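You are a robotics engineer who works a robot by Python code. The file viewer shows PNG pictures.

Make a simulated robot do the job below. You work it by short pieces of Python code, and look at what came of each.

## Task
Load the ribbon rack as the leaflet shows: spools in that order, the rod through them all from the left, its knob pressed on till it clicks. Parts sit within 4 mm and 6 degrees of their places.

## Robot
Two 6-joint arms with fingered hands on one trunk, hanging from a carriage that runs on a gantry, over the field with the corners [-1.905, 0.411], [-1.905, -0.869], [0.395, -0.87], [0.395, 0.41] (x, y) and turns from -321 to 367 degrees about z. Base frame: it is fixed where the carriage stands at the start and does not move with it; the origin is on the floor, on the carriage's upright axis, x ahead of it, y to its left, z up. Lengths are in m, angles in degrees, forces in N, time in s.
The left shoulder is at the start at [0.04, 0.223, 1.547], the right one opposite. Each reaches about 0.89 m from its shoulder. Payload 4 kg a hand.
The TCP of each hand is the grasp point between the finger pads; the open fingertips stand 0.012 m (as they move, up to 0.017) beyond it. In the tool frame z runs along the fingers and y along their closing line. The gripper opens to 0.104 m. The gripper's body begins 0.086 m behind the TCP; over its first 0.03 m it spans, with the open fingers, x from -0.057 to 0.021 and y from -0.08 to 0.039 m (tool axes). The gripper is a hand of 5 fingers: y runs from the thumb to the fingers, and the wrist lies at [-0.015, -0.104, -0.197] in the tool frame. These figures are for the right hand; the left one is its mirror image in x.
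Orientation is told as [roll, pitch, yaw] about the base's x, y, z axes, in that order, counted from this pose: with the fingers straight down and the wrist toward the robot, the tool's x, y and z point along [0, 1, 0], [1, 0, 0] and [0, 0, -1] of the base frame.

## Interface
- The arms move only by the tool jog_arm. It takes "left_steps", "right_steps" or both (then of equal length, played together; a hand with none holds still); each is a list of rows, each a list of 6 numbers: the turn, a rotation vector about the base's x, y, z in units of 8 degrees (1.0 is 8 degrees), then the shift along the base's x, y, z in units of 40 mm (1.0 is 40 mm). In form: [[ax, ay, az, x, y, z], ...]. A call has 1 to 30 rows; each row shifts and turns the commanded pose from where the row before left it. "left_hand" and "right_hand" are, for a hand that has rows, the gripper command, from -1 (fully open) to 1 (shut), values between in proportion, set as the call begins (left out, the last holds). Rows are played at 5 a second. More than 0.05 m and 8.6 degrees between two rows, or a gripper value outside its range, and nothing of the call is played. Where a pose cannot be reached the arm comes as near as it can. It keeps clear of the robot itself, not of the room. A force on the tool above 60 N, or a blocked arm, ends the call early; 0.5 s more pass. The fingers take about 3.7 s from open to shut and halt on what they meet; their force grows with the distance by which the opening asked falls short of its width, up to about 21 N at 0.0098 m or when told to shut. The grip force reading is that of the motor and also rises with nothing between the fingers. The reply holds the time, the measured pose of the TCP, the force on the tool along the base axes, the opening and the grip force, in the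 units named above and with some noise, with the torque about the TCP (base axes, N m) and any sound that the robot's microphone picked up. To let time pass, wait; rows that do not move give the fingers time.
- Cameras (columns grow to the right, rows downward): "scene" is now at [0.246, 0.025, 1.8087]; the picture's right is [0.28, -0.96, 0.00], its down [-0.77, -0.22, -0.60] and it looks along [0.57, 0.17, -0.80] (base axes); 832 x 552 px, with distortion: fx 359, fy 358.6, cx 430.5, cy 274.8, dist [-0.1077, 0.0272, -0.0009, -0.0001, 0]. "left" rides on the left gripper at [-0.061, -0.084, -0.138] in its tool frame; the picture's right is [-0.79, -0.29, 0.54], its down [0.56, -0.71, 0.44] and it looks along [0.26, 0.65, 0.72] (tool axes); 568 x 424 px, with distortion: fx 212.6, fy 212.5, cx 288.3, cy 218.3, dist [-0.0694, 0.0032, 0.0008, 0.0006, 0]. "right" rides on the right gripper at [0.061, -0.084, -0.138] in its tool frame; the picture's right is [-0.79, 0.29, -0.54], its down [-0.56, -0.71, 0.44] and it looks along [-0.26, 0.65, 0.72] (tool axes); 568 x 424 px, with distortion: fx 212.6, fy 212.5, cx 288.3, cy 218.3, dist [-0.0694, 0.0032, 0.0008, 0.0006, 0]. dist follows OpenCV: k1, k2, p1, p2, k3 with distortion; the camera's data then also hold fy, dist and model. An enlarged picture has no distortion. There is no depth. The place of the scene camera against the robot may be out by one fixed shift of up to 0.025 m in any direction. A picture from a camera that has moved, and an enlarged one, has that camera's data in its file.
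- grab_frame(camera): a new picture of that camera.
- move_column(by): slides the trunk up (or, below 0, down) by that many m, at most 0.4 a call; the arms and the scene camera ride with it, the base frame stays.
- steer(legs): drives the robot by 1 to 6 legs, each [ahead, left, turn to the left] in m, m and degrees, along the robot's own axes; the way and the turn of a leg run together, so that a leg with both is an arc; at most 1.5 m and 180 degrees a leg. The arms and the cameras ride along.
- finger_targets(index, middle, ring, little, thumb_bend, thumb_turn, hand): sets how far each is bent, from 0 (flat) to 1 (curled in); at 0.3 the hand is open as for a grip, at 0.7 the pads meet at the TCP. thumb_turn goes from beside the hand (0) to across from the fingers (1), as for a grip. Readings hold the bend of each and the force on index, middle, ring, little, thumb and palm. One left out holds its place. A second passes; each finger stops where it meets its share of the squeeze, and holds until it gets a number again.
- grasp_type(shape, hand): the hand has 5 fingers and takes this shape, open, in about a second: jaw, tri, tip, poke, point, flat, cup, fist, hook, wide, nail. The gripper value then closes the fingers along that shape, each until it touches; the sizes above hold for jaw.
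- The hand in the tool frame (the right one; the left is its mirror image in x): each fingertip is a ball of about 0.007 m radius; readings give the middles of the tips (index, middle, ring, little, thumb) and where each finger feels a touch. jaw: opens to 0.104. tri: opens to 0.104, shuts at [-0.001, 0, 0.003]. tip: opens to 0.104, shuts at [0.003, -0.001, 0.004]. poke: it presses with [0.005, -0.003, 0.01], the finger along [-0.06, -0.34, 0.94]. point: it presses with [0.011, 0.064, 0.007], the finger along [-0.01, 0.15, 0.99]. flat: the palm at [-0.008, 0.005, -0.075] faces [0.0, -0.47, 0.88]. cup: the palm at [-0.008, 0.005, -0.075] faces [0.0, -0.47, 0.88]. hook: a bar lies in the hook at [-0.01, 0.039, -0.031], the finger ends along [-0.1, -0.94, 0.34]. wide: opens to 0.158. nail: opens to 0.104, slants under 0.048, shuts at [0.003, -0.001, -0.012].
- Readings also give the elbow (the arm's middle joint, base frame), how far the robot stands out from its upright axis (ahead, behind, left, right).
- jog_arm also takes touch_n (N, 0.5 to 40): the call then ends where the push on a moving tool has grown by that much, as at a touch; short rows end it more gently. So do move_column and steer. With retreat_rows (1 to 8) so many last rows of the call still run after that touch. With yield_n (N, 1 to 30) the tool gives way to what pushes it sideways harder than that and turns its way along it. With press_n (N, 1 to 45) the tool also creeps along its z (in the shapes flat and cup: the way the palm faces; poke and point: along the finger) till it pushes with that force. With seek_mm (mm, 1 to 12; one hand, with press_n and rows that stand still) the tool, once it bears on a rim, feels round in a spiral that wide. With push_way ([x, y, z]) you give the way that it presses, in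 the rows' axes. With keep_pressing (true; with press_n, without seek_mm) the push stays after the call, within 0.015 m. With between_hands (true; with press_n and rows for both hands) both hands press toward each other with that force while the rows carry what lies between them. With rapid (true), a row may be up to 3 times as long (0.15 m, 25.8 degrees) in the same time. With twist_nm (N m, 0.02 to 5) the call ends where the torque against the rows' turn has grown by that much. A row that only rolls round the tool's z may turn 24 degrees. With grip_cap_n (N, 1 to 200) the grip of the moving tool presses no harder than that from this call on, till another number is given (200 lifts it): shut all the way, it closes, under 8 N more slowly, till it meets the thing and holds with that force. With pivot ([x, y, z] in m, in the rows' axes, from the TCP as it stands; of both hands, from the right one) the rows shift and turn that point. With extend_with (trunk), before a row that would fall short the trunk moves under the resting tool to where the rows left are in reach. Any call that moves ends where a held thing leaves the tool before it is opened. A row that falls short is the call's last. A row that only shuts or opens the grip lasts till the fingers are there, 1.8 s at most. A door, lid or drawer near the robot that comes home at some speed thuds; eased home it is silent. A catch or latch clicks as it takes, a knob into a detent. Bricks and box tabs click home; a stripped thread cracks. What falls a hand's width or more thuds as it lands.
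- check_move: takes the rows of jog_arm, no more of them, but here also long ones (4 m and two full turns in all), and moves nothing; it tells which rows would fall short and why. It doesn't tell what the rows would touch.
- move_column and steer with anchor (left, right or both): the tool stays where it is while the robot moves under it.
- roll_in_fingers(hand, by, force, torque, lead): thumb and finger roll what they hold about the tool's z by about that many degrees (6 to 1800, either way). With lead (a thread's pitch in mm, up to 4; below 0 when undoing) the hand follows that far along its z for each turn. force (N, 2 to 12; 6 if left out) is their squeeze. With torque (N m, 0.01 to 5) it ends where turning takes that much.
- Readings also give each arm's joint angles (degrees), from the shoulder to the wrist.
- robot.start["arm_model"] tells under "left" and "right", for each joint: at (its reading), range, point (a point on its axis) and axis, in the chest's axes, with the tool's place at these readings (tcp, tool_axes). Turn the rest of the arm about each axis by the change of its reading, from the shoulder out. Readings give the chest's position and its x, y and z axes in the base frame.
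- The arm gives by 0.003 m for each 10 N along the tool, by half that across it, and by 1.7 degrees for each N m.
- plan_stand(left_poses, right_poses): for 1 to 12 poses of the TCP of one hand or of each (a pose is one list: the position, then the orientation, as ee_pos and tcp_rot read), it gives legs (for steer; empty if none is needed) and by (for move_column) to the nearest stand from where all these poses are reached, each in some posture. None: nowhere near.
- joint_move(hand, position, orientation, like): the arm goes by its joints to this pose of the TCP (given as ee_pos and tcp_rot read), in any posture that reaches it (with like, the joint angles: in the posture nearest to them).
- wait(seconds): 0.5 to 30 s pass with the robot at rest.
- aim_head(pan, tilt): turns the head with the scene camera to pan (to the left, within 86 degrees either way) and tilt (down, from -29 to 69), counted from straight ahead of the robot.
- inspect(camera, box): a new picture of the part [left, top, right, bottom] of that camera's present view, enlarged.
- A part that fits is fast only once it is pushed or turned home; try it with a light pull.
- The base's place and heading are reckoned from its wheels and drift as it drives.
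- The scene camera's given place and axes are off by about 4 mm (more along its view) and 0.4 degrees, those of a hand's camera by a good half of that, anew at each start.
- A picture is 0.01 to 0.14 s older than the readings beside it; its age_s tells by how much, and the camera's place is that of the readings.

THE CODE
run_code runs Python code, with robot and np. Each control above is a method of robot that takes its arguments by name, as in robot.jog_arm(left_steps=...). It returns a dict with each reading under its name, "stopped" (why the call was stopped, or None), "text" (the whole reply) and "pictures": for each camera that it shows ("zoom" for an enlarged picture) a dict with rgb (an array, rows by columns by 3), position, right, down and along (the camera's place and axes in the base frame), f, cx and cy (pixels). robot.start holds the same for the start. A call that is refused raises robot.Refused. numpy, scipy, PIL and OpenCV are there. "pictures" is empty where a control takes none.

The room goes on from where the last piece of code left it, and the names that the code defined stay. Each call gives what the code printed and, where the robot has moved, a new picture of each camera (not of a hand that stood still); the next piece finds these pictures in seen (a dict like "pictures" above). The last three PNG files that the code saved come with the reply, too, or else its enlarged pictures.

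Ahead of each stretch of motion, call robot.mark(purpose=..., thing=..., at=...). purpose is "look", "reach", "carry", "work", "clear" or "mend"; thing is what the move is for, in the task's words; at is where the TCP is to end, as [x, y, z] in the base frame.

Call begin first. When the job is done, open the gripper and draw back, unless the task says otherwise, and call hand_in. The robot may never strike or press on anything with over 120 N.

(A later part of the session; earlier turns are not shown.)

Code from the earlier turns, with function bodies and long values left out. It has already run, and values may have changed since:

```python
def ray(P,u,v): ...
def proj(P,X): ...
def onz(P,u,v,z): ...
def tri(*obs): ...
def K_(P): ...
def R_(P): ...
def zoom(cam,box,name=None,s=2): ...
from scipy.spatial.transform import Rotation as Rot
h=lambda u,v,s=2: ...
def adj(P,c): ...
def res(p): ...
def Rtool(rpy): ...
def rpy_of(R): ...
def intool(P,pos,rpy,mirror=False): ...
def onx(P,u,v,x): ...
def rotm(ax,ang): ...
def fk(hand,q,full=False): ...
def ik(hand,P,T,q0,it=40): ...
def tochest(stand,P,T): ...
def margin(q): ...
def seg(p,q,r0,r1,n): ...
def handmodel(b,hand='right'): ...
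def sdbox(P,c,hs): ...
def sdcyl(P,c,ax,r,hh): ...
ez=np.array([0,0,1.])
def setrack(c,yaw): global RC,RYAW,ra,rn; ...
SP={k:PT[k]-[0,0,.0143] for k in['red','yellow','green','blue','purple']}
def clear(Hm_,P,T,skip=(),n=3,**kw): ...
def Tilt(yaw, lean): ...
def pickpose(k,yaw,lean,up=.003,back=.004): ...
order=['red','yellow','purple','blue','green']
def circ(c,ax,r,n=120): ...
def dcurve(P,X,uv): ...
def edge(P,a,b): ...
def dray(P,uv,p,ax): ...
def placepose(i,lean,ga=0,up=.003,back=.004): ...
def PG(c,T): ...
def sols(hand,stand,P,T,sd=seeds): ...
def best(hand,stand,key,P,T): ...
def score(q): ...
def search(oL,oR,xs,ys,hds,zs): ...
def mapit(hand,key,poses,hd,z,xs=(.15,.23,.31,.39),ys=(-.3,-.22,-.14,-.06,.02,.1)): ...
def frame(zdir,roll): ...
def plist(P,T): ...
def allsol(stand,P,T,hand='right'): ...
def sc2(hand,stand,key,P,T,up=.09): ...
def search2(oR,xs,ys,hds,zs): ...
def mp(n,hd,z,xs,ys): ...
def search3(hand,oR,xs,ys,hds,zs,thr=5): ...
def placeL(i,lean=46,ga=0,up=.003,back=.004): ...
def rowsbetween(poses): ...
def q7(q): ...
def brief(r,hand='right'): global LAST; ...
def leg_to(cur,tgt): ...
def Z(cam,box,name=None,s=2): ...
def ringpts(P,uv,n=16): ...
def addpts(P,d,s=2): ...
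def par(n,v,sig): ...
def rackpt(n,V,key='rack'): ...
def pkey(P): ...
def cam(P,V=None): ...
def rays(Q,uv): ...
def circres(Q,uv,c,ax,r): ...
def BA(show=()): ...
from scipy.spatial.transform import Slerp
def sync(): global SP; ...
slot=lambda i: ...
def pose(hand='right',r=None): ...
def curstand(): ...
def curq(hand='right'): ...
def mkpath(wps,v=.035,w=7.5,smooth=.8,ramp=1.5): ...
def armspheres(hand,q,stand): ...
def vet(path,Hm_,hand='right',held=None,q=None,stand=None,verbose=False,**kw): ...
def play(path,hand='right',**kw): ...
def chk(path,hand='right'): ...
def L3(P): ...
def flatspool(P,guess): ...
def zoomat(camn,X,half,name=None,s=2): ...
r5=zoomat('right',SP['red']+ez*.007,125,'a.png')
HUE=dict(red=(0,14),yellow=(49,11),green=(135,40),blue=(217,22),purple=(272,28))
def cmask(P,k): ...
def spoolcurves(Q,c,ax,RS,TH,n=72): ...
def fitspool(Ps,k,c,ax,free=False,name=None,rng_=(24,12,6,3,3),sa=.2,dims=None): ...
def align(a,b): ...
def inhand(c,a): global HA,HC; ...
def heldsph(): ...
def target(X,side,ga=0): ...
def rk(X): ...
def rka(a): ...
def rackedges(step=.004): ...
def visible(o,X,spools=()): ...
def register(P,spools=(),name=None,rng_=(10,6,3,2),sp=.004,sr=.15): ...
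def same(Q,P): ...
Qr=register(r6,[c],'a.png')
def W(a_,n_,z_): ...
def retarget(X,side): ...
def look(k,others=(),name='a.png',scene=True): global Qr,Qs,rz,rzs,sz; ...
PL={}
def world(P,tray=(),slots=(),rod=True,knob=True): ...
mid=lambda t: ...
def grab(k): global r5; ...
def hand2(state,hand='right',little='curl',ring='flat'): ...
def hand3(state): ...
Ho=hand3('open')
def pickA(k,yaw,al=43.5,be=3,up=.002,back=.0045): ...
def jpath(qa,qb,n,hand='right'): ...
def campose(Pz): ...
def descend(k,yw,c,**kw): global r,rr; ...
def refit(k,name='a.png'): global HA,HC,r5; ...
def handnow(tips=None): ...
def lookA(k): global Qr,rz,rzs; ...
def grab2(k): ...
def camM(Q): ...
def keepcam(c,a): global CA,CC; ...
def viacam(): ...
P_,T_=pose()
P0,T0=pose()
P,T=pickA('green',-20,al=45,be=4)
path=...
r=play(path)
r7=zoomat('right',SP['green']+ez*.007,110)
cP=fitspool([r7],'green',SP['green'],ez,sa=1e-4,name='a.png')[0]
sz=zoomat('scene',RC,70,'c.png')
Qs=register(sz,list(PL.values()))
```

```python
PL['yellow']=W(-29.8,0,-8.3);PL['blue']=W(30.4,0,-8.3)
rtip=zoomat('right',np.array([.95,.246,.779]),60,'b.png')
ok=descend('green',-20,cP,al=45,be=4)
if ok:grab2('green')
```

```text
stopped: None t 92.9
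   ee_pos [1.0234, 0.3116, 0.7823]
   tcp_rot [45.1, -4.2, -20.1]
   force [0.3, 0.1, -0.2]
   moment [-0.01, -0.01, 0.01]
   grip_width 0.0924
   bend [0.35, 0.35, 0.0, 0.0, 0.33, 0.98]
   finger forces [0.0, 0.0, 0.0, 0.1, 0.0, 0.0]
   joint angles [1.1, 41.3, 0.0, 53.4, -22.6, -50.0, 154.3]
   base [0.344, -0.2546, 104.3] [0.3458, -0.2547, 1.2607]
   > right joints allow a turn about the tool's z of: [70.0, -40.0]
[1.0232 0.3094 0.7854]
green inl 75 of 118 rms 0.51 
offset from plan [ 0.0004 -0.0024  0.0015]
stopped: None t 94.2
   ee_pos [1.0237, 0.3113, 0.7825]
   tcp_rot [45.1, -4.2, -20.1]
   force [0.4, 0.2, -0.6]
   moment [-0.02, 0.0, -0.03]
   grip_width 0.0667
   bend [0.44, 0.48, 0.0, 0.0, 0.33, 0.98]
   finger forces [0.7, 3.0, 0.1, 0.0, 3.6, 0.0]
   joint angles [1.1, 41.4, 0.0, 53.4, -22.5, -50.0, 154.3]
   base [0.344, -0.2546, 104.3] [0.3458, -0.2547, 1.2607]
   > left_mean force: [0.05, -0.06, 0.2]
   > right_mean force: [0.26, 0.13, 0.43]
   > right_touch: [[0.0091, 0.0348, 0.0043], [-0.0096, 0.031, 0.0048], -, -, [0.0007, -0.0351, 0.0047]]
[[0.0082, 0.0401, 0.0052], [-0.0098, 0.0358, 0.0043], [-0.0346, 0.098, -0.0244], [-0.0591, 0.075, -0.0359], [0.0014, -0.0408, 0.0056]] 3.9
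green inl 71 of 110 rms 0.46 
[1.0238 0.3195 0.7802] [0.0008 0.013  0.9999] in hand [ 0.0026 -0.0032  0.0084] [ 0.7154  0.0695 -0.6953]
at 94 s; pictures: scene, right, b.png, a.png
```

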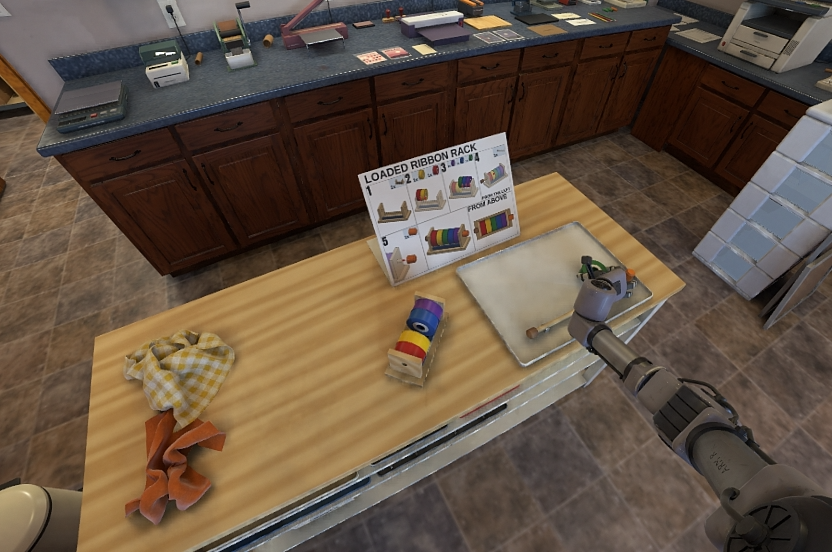

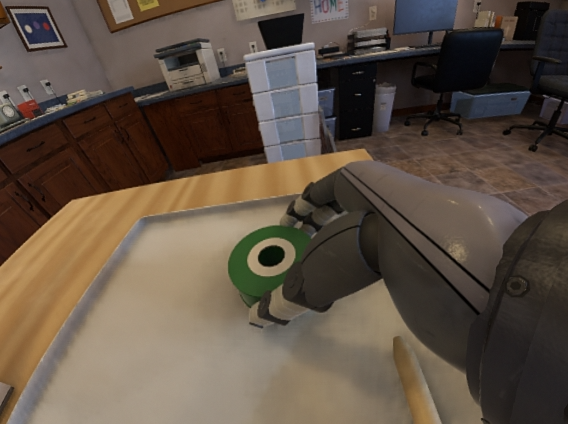

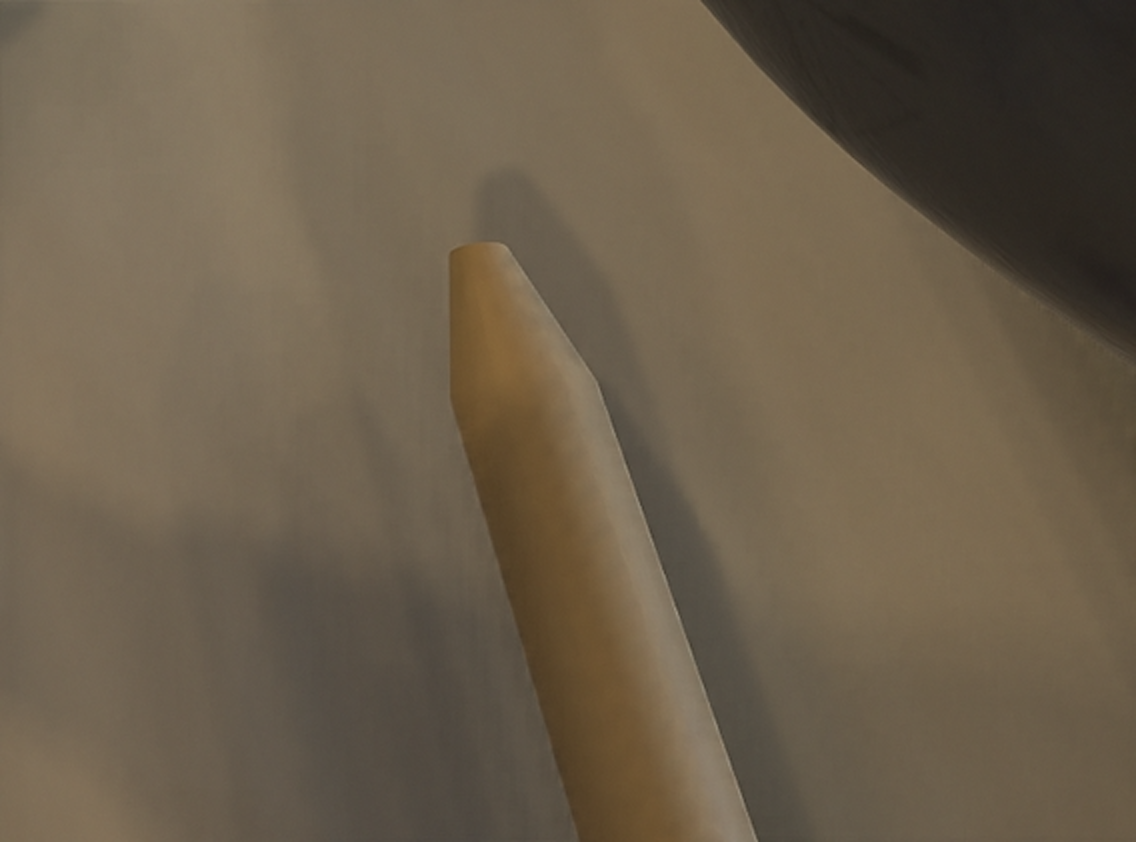

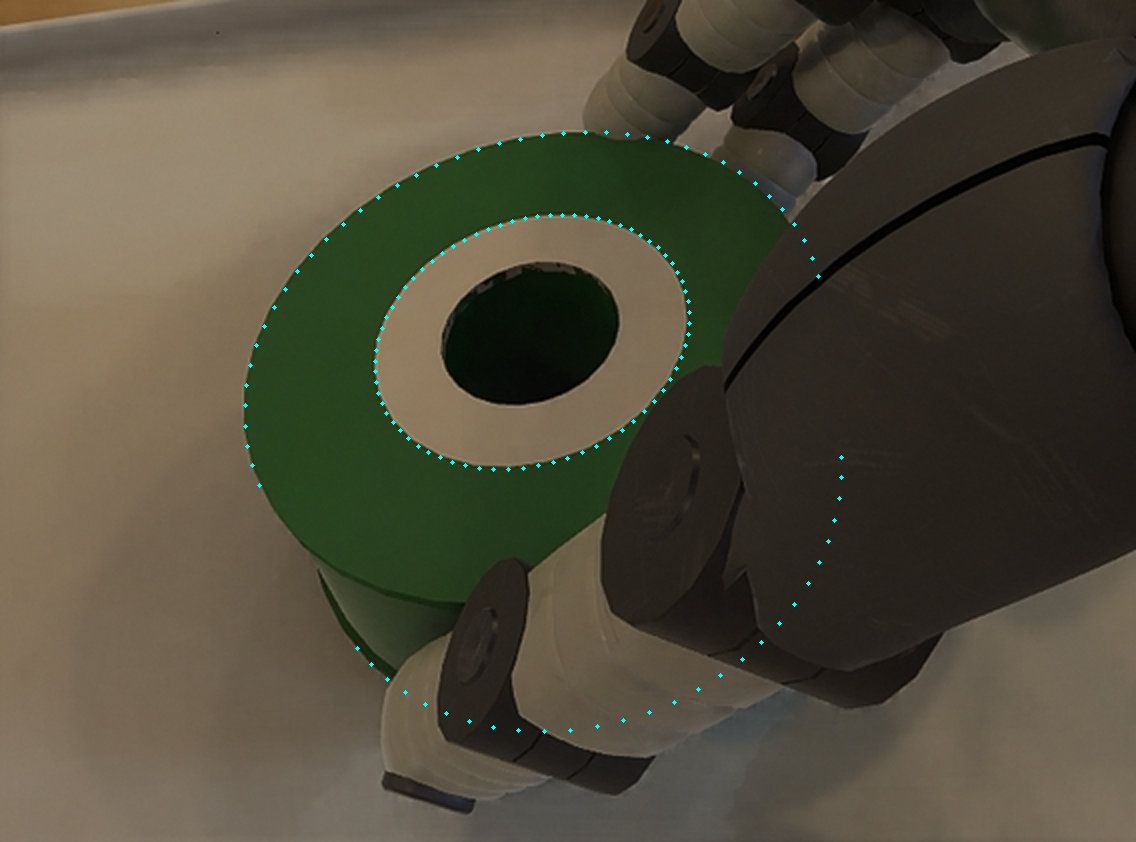

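```python
HUE['green']=(125,55)
r=robot.finger_targets(hand='right',index=.52);brief(r);print(r['right_fingertips'],r['right_gripper_force']);refit('green')
Hn=handnow()
for ga in(-6,0,6):print(clear(Hn,*target(W(.3,0,-7.6),-1,ga),n=5))
P0,T0=campose(r5);P1,T1=target(W(0,0,69),-1)
sl=Slerp([0,1],Rot.from_matrix([T0,T1]))
path=mkpath([(P0,T0),(P0+ez*.05+np.array([-.008,.004,0]),T0),(np.array([.86,.37,.91]),mid(.3)),(P1+ez*.025-rn*.025,mid(.97)),(P1,T1)],v=np.array([.02,.04,.04,.018]),smooth=1.2,w=8.2)
vet(path,Hn,held=heldsph());chk(path)
```

```text
stopped: None t 95.1
   ee_pos [1.0235, 0.3112, 0.7825]
   tcp_rot [45.1, -4.2, -20.1]
   force [-1.5, 0.0, 1.7]
   moment [0.03, 0.03, 0.02]
   grip_width 0.0653
   bend [0.47, 0.46, 0.0, 0.0, 0.33, 0.98]
   finger forces [5.0, 0.0, 0.0, 0.0, 5.0, 0.0]
   joint angles [1.1, 41.4, 0.0, 53.5, -22.4, -50.1, 154.3]
   base [0.344, -0.2546, 104.3] [0.3458, -0.2548, 1.2607]
   > left_mean force: [-0.1, 0.11, 0.06]
   > right_mean force: [0.45, -0.03, 0.31]
   > right_touch: [[0.0096, 0.0319, 0.0037], -, -, -, [0.0004, -0.0353, 0.0032]]
[[0.0093, 0.0373, 0.0034], [-0.011, 0.0377, 0.0043], [-0.0346, 0.098, -0.0244], [-0.0591, 0.075, -0.0359], [0.0011, -0.0432, 0.0057]] 5.1
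green inl 109 of 110 rms 0.25 
[1.0229 0.3198 0.7798] [-0.0087  0.0043  1.    ] in hand [ 0.0024 -0.0041  0.0088] [ 0.7077  0.0636 -0.7037]
[(0.4, 'in_yellow', 'i2'), (6.0, 'upL', 'i0'), (7.4, 'in_red', 'i0'), (7.7, 'in_blue', 'm2'), (17.4, 'rails', 'i2')]
[(0.4, 'in_yellow', 'i2'), (7.4, 'in_red', 'i0'), (7.7, 'in_blue', 'm2'), (8.3, 'upL', 'i0'), (21.5, 'rails', 'i2')]
[(0.5, 'in_yellow', 'i2'), (7.4, 'in_red', 'i0'), (7.4, 'upL', 'thenar'), (7.8, 'in_blue', 'm2'), (21.0, 'rails', 't2')]
rows 26 hand [(0.8, 'trayfloor', 'l2', 0), (7.1, 'trayfloor', 'l2', 1), (20.1, 'knob', 'r2', 2)] arm (28.3, 'rimR', 'arm', 0)
 q end [  7.  -7. 110. -15. -63. -51.] min margin 16 max q6 -47 max dq 15 ik err 0.0
 held [(0.9, 'trayfloor'), (7.3, 'trayfloor'), (24.6, 'trayfloor'), (43.0, 'trayfloor'), (56.0, 'trayfloor'), (64.8, 'trayfloor'), (73.7, 'trayfloor'), (82.7, 'trayfloor'), (92.2, 'trayfloor'), (101.4, 'trayfloor'), (105.8, 'trayfloor'), (105.2, 'trayfloor'), (104.6, 'trayfloor'), (104.4, 'trayfloor'), (101.4, 'rimN'), (95.1, 'rimN'), (86.9, 'upR'), (67.7, 'upR'), (51.8, 'upR'), (42.3, 'upR'), (36.3, 'upR'), (35.7, 'upR'), (39.5, 'in_blue'), (34.8, 'in_blue'), (24.2, 'in_yellow'), (12.2, 'in_yellow'), (8.3, 'in_yellow')]
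every row is in reach
at 95 s; pictures: scene, a.png
```

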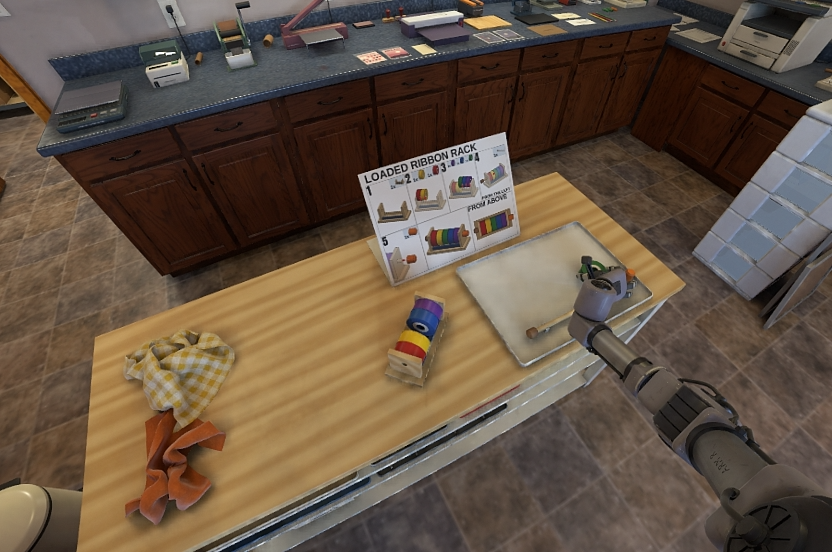

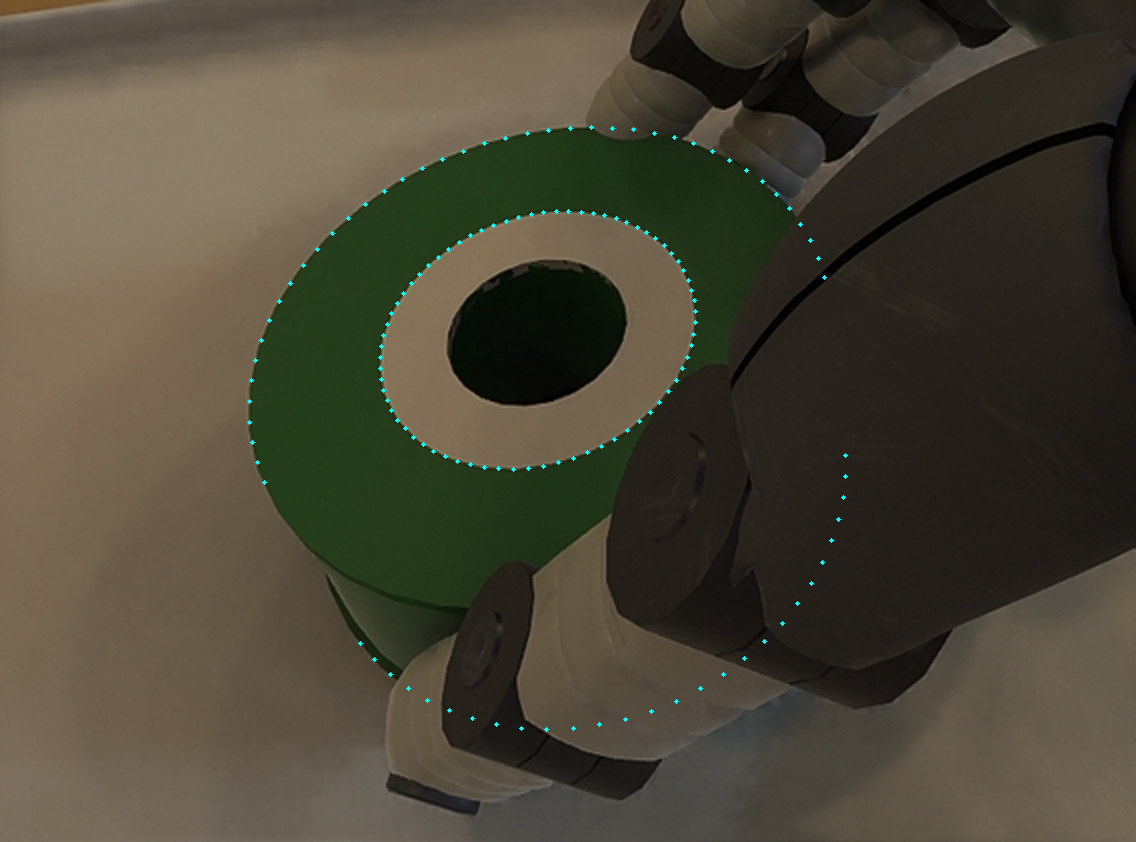

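```python
r=robot.finger_targets(hand='right',index=.58,middle=.6,thumb_bend=.65);brief(r);print(r['right_fingertips'],r['right_gripper_force']);refit('green')
```

```text
stopped: None t 96.4
   ee_pos [1.0236, 0.3111, 0.7827]
   tcp_rot [45.2, -4.2, -20.1]
   force [0.3, -0.2, 1.5]
   moment [-0.01, -0.04, -0.03]
   grip_width 0.0654
   bend [0.51, 0.54, 0.0, 0.0, 0.39, 0.97]
   finger forces [2.6, 5.4, 0.1, 0.0, 7.6, 0.0]
   joint angles [1.1, 41.4, 0.0, 53.5, -22.5, -50.2, 154.3]
   base [0.344, -0.2546, 104.3] [0.3458, -0.2548, 1.2607]
   > left_mean force: [-0.01, -0.34, -0.2]
   > right_mean force: [0.02, -0.18, 0.82]
   > right_touch: [[0.0084, 0.025, 0.0041], [-0.0094, 0.0222, 0.0061], -, -, [0.002, -0.0439, 0.0031]]
[[0.007, 0.03, 0.0043], [-0.01, 0.0271, 0.006], [-0.0346, 0.098, -0.0244], [-0.0591, 0.075, -0.0359], [0.0025, -0.0501, 0.0023]] 7.9
green inl 110 of 113 rms 0.25 
[1.0152 0.3213 0.781 ] [ 0.039  -0.0248  0.9989] in hand [ 0.0024 -0.0115  0.0065] [ 0.6976  0.1182 -0.7067]
at 96 s; pictures: scene, a.png
```

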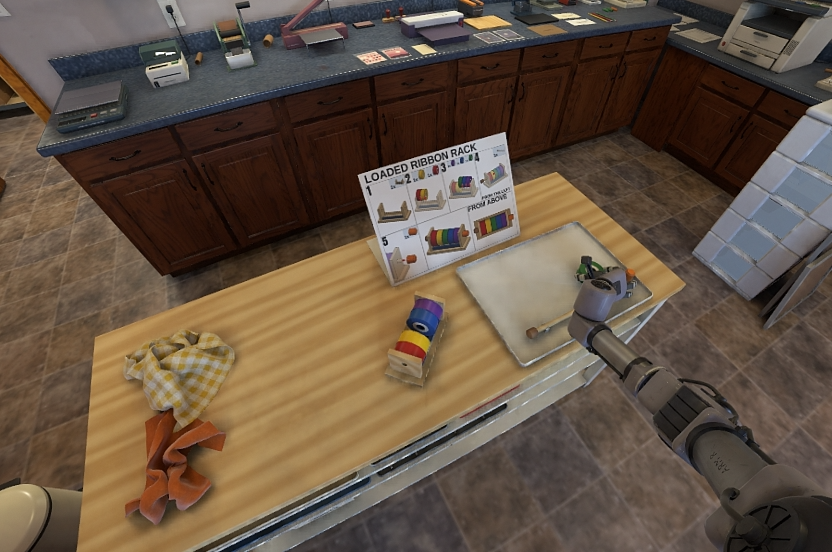

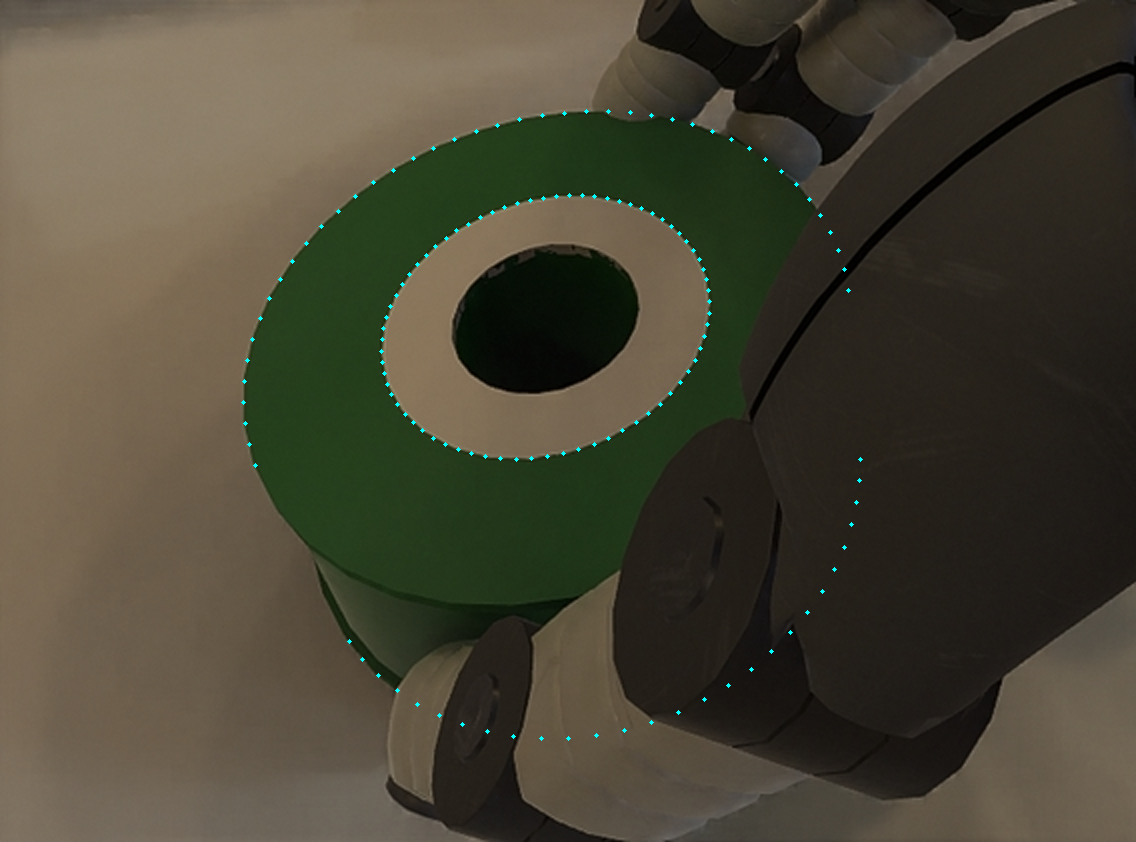

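```python
Hn=handnow()
for ga in(-8,-4,0,6):print(ga,clear(Hn,*target(W(.3,0,-7.6),-1,ga),n=5))
P0,T0=campose(r5);P1,T1=target(W(0,0,69),-1,-4)
sl=Slerp([0,1],Rot.from_matrix([T0,T1]))
path=mkpath([(P0,T0),(P0+ez*.05+np.array([-.008,.004,0]),T0),(np.array([.86,.37,.91]),mid(.3)),(P1+ez*.025-rn*.025,mid(.97)),(P1,T1)],v=np.array([.02,.04,.04,.018]),smooth=1.2,w=8.2)
vet(path,Hn,held=heldsph());chk(path)
robot.mark(purpose='carry',thing='green spool',at=L3(target(W(.3,0,-7.6),-1,-4)[0]))
r=play(path);print(r['right_fingertips'])
c,a=lookA('green')
sz=zoomat('scene',W(10,0,30),60,'c.png')
```

```text
-8 [(-0.0, 'in_yellow', 't1'), (2.8, 'upL', 'i0'), (5.1, 'in_blue', 't2'), (6.3, 'in_red', 'thenar'), (14.6, 'rails', 'i2')]
-4 [(-0.1, 'in_yellow', 't1'), (4.3, 'upL', 'i0'), (5.1, 'in_blue', 't2'), (6.3, 'in_red', 'thenar'), (17.4, 'rails', 'i2')]
0 [(-0.1, 'in_yellow', 't1'), (5.1, 'in_blue', 't2'), (5.9, 'upL', 'i0'), (6.3, 'in_red', 'thenar'), (20.1, 'rails', 'i2')]
6 [(-0.2, 'in_yellow', 't1'), (5.1, 'in_blue', 't2'), (6.3, 'in_red', 'thenar'), (7.0, 'upL', 'thenar'), (20.6, 'rails', 't2')]
rows 26 hand [(0.8, 'trayfloor', 'l2', 0), (7.3, 'trayfloor', 'l2', 1), (20.2, 'knob', 'r2', 2)] arm (28.1, 'rimR', 'arm', 0)
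 q end [ 10.  -7. 109. -13. -66. -56.] min margin 16 max q6 -47 max dq 15 ik err 0.1
 held [(1.0, 'trayfloor'), (7.5, 'trayfloor'), (25.2, 'trayfloor'), (44.3, 'trayfloor'), (59.0, 'trayfloor'), (66.9, 'trayfloor'), (74.9, 'trayfloor'), (83.2, 'trayfloor'), (91.8, 'trayfloor'), (100.3, 'trayfloor'), (103.9, 'trayfloor'), (102.7, 'trayfloor'), (101.7, 'trayfloor'), (101.0, 'trayfloor'), (96.1, 'rimN'), (90.9, 'rimN'), (84.0, 'upR'), (65.5, 'upR'), (50.8, 'upR'), (41.2, 'upR'), (35.5, 'upR'), (35.1, 'upR'), (38.7, 'in_blue'), (34.4, 'in_blue'), (24.5, 'in_yellow'), (12.2, 'in_yellow'), (8.2, 'in_yellow')]
every row is in reach
stopped: None t 102.0
   ee_pos [0.5009, 0.3639, 0.8966]
   tcp_rot [-45.1, 4.2, 140.5]
   force [0.0, 0.0, -0.9]
   moment [0.04, -0.02, 0.0]
   grip_width 0.0648
   bend [0.56, 0.57, 0.0, 0.0, 0.38, 0.97]
   finger forces [4.6, 2.6, 0.0, 0.0, 7.1, 0.1]
   joint angles [9.6, -6.4, 0.0, 108.5, -13.1, -65.6, -56.0]
   base [0.344, -0.2546, 104.3] [0.3458, -0.2548, 1.2607]
   > right_touch: [[0.0083, 0.02, 0.0036], [-0.0075, 0.0185, 0.0064], -, -, [0.0004, -0.0495, 0.0007]]
   > right joints allow a turn about the tool's z of: [60.0, -100.0]
[[0.0085, 0.0252, 0.0051], [-0.0102, 0.0224, 0.0051], [-0.0346, 0.098, -0.0244], [-0.0591, 0.075, -0.0359], [0.0015, -0.0534, 0.0012]]
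reg right inl 118 of 122 rack appears shifted (a,n,z mm) [1.2 0.2 0.9] rot [ 0.08 -0.01  0.02]
green inl 110 of 112 rms 0.42 
 hand cam [ 0.2 -5.7 68.4] [-0.3 -1.1]
at 102 s; pictures: scene, right, b.png, a.png, c.png
```

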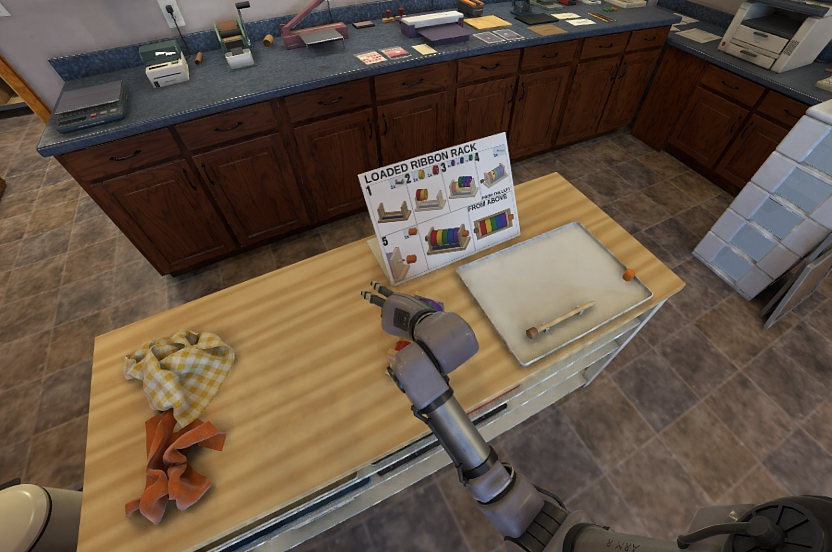

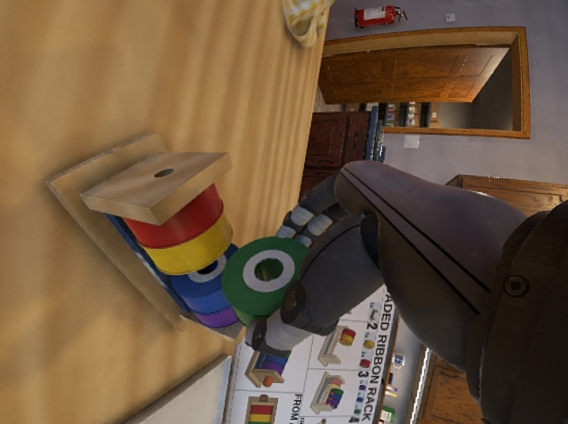

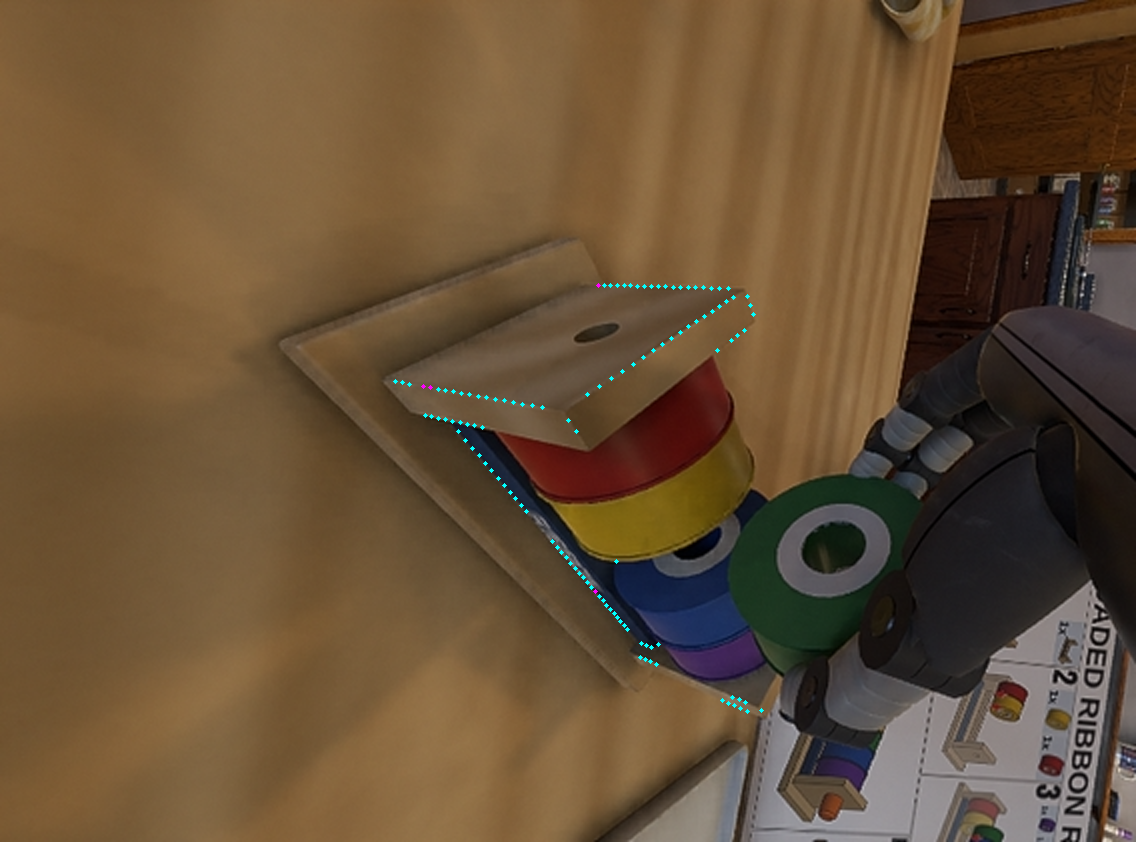

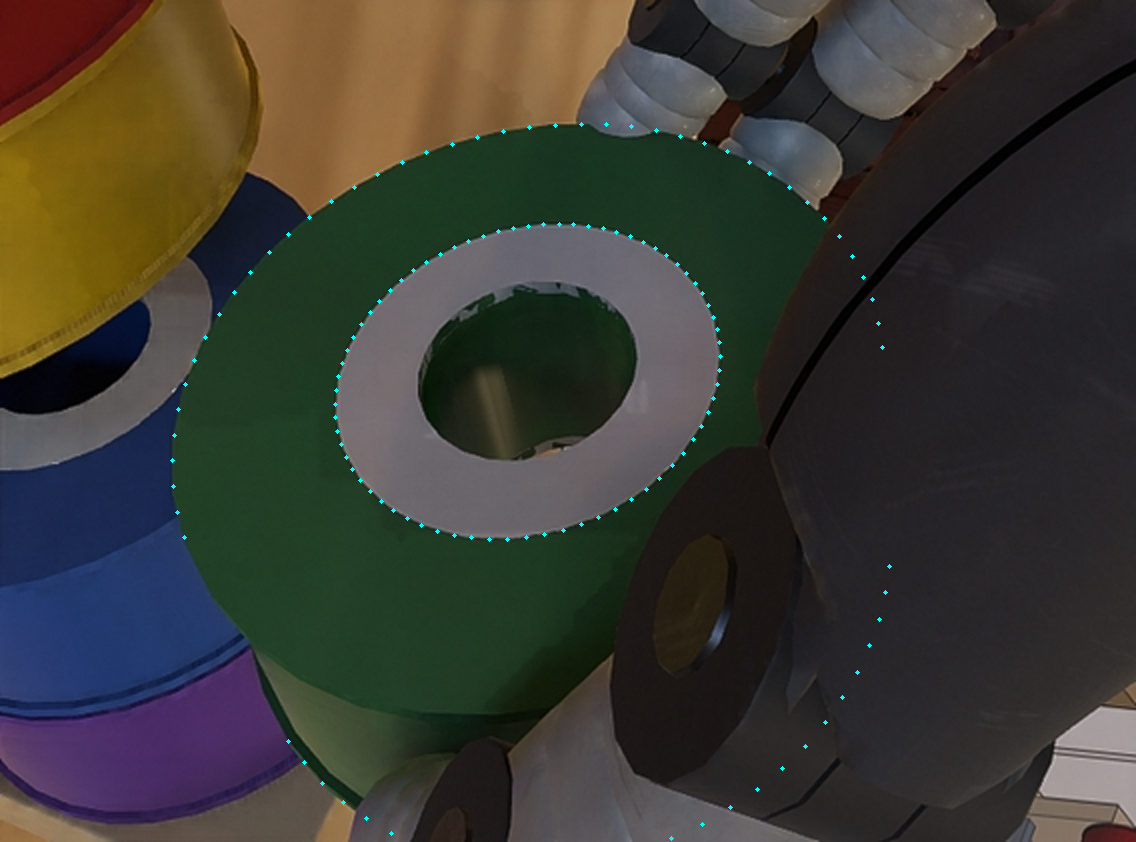

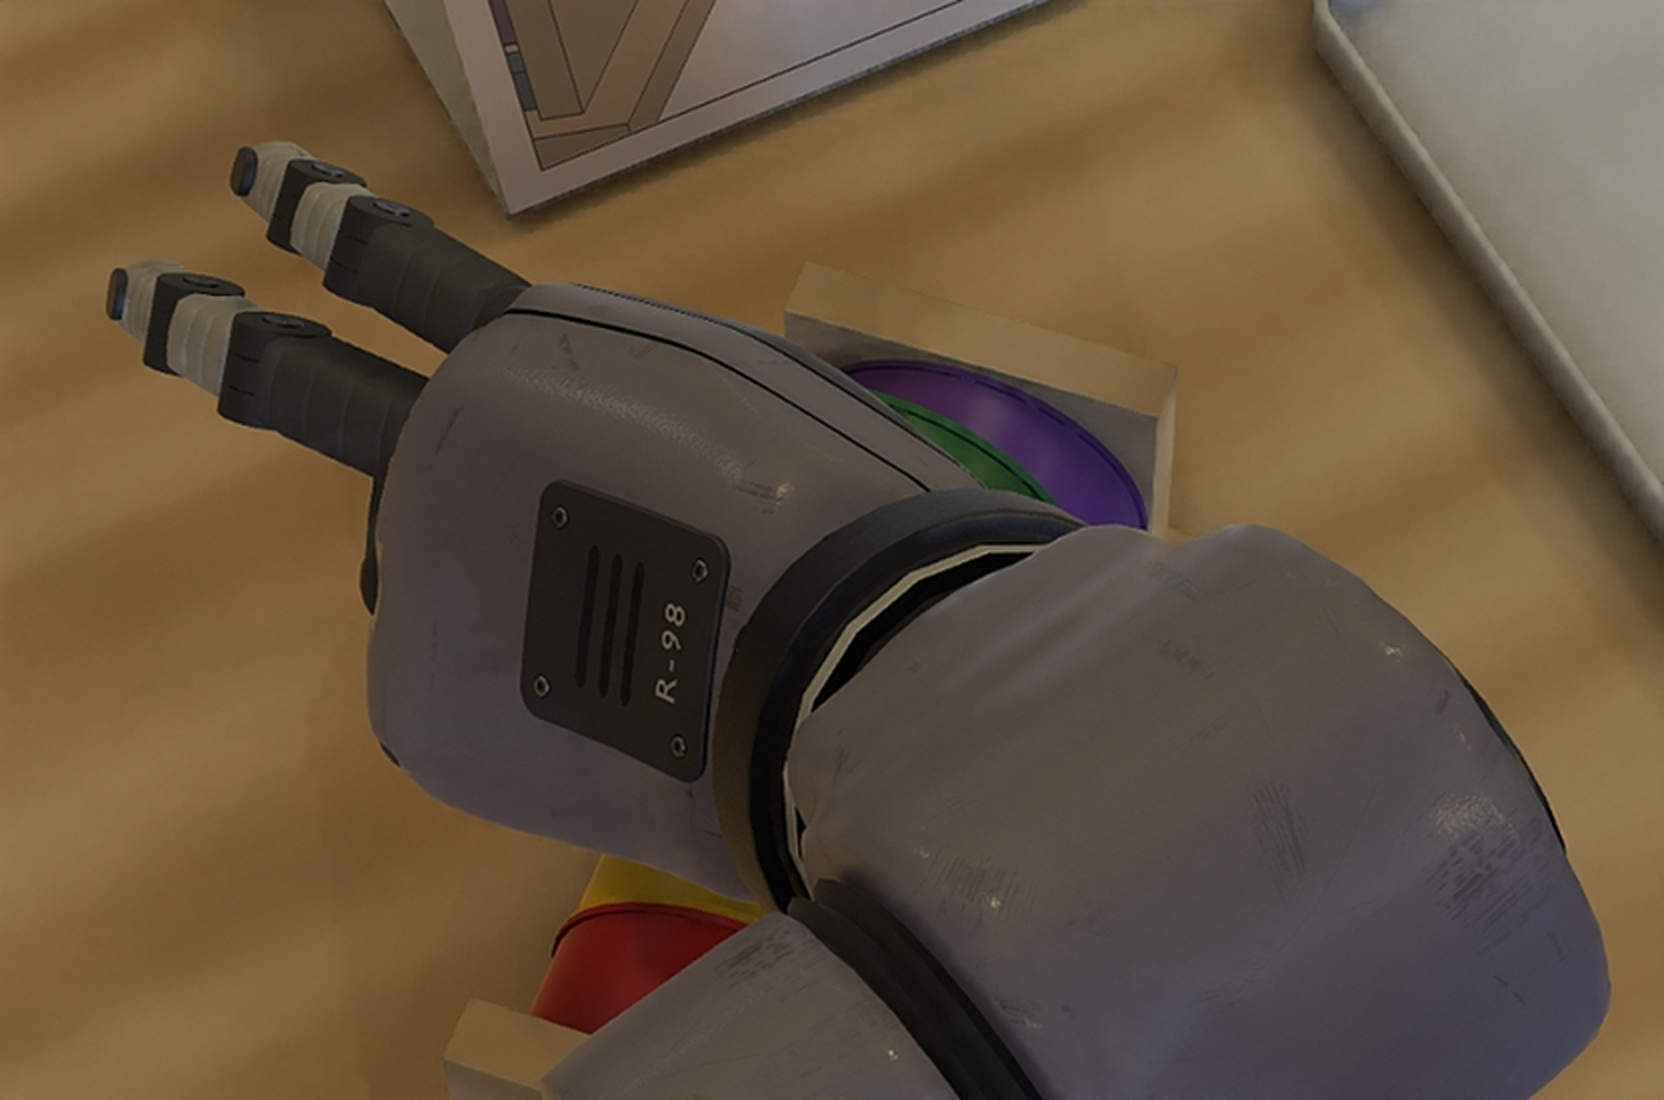

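```python
for k in('yellow','blue'):
    c_,a_=fitspool([Qr],k,PL[k],ra,rng_=(6,3,3),sa=.01);print(rk(c_),rka(a_))
keepcam(c,a);inhand(c,a);Hn=handnow()
print(clear(Hn,*retarget(W(.4,0,-7.6),-1),n=5))
path=mkpath([pose(),retarget(W(.4,-4,62),-1),retarget(W(.4,-.5,30),-1)],v=np.array([.003,.005]),ramp=.5,smooth=.5)
r=play(path,touch_n=2.5)
c,a=lookA('green');viacam()
```

```text
yellow inl 28 of 30 rms 0.47 
[-29.    0.9  -9.7] [-0.1 -0.1]
blue inl 47 of 53 rms 0.36 
[ 33.    0.9 -10.5] [-1.8  0.4]
in hand [ 0.0053 -0.017   0.0051] [ 0.6807  0.1238 -0.7221]
[(-2.5, 'in_yellow', 't1'), (1.3, 'in_blue', 't2'), (4.0, 'in_red', 'thenar'), (4.9, 'upL', 'palm'), (18.7, 'rails', 'i2')]
stopped: None t 104.4
   ee_pos [0.4973, 0.3659, 0.8589]
   tcp_rot [-46.2, 4.4, 140.4]
   force [0.4, -0.4, 0.0]
   moment [0.01, 0.02, 0.02]
   grip_width 0.0648
   bend [0.56, 0.57, 0.0, 0.0, 0.38, 0.97]
   finger forces [4.5, 2.6, 0.0, 0.0, 7.1, 0.0]
   joint angles [7.6, -6.8, 0.0, 102.9, -15.0, -57.5, -54.6]
   base [0.344, -0.2546, 104.3] [0.3458, -0.2548, 1.2607]
   > right_touch: [[0.0074, 0.0204, 0.0039], [-0.0085, 0.0179, 0.0059], -, -, [0.0011, -0.0489, 0.0011]]
   > right joints allow a turn about the tool's z of: [80.0, -150.0]
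reg right inl 104 of 110 rack appears shifted (a,n,z mm) [0.2 0.2 0.8] rot [ 0.06 -0.01  0.02]
green inl 64 of 65 rms 0.37 
 hand cam [-0.3 -1.4 31.2] [-0.3  0.2]
 by camera [-0.4 -1.4 31.1] [-0.3 -0. ]
at 104 s; pictures: scene, right, b.png, a.png
```

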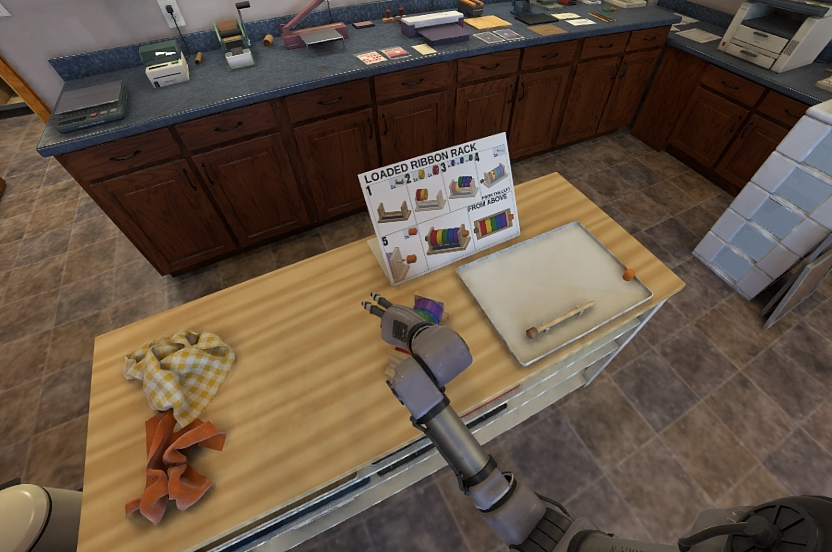

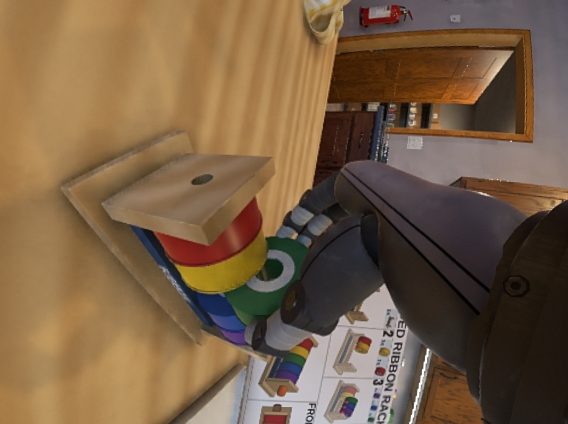

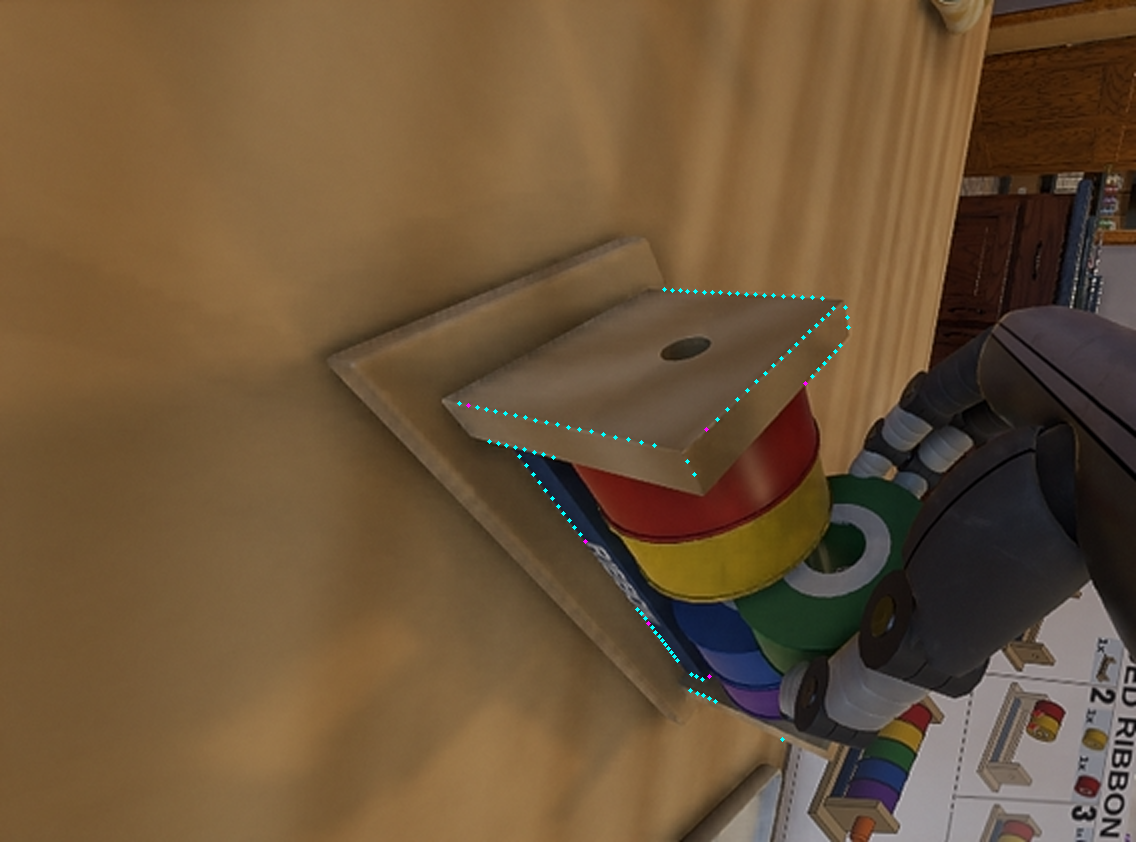

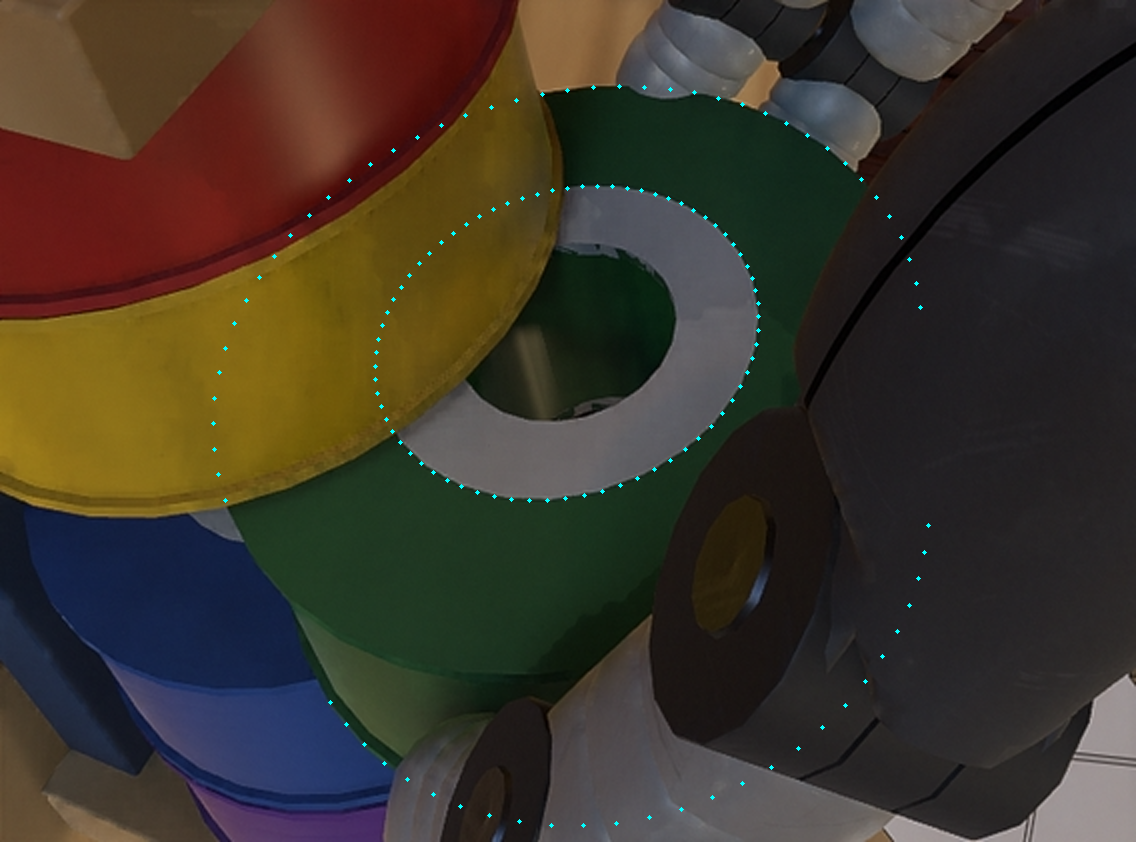

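```python
inhand(c,a)
path=mkpath([pose(),retarget(W(.5,-.5,3),-1),retarget(W(.5,-.5,-7),-1)],v=np.array([.005,.003]),ramp=.5,smooth=.5)
r=play(path,touch_n=2.5)
c,a=lookA('green');c,a=viacam()
```

```text
in hand [ 0.0046 -0.0168  0.0052] [ 0.6829  0.1235 -0.72  ]
stopped: None t 106.9
   ee_pos [0.4967, 0.3667, 0.8213]
   tcp_rot [-45.7, 4.4, 140.8]
   force [-0.7, -0.1, -0.9]
   moment [0.0, 0.01, 0.0]
   grip_width 0.0648
   bend [0.56, 0.57, 0.0, 0.0, 0.38, 0.97]
   finger forces [4.6, 2.7, 0.0, 0.0, 7.1, 0.0]
   joint angles [6.3, -5.8, 0.0, 97.4, -14.5, -51.3, -52.9]
   base [0.344, -0.2546, 104.3] [0.3458, -0.2548, 1.2607]
   > right_touch: [[0.0077, 0.02, 0.0045], [-0.0079, 0.0185, 0.0064], -, -, [0.001, -0.0491, 0.001]]
   > right joints allow a turn about the tool's z of: [30.0, -160.0]
reg right inl 94 of 98 rack appears shifted (a,n,z mm) [-0.4  0.1  1.3] rot [ 0.08 -0.04  0.1 ]
green inl 4 of 4 rms 0.05 
 hand cam [-0.6 -0.6 -6.7] [ 0.1 -0.7]
 by camera [ 0.3 -0.6 -7. ] [ 0.1 -0.3]
at 107 s; pictures: scene, right, b.png, a.png
```

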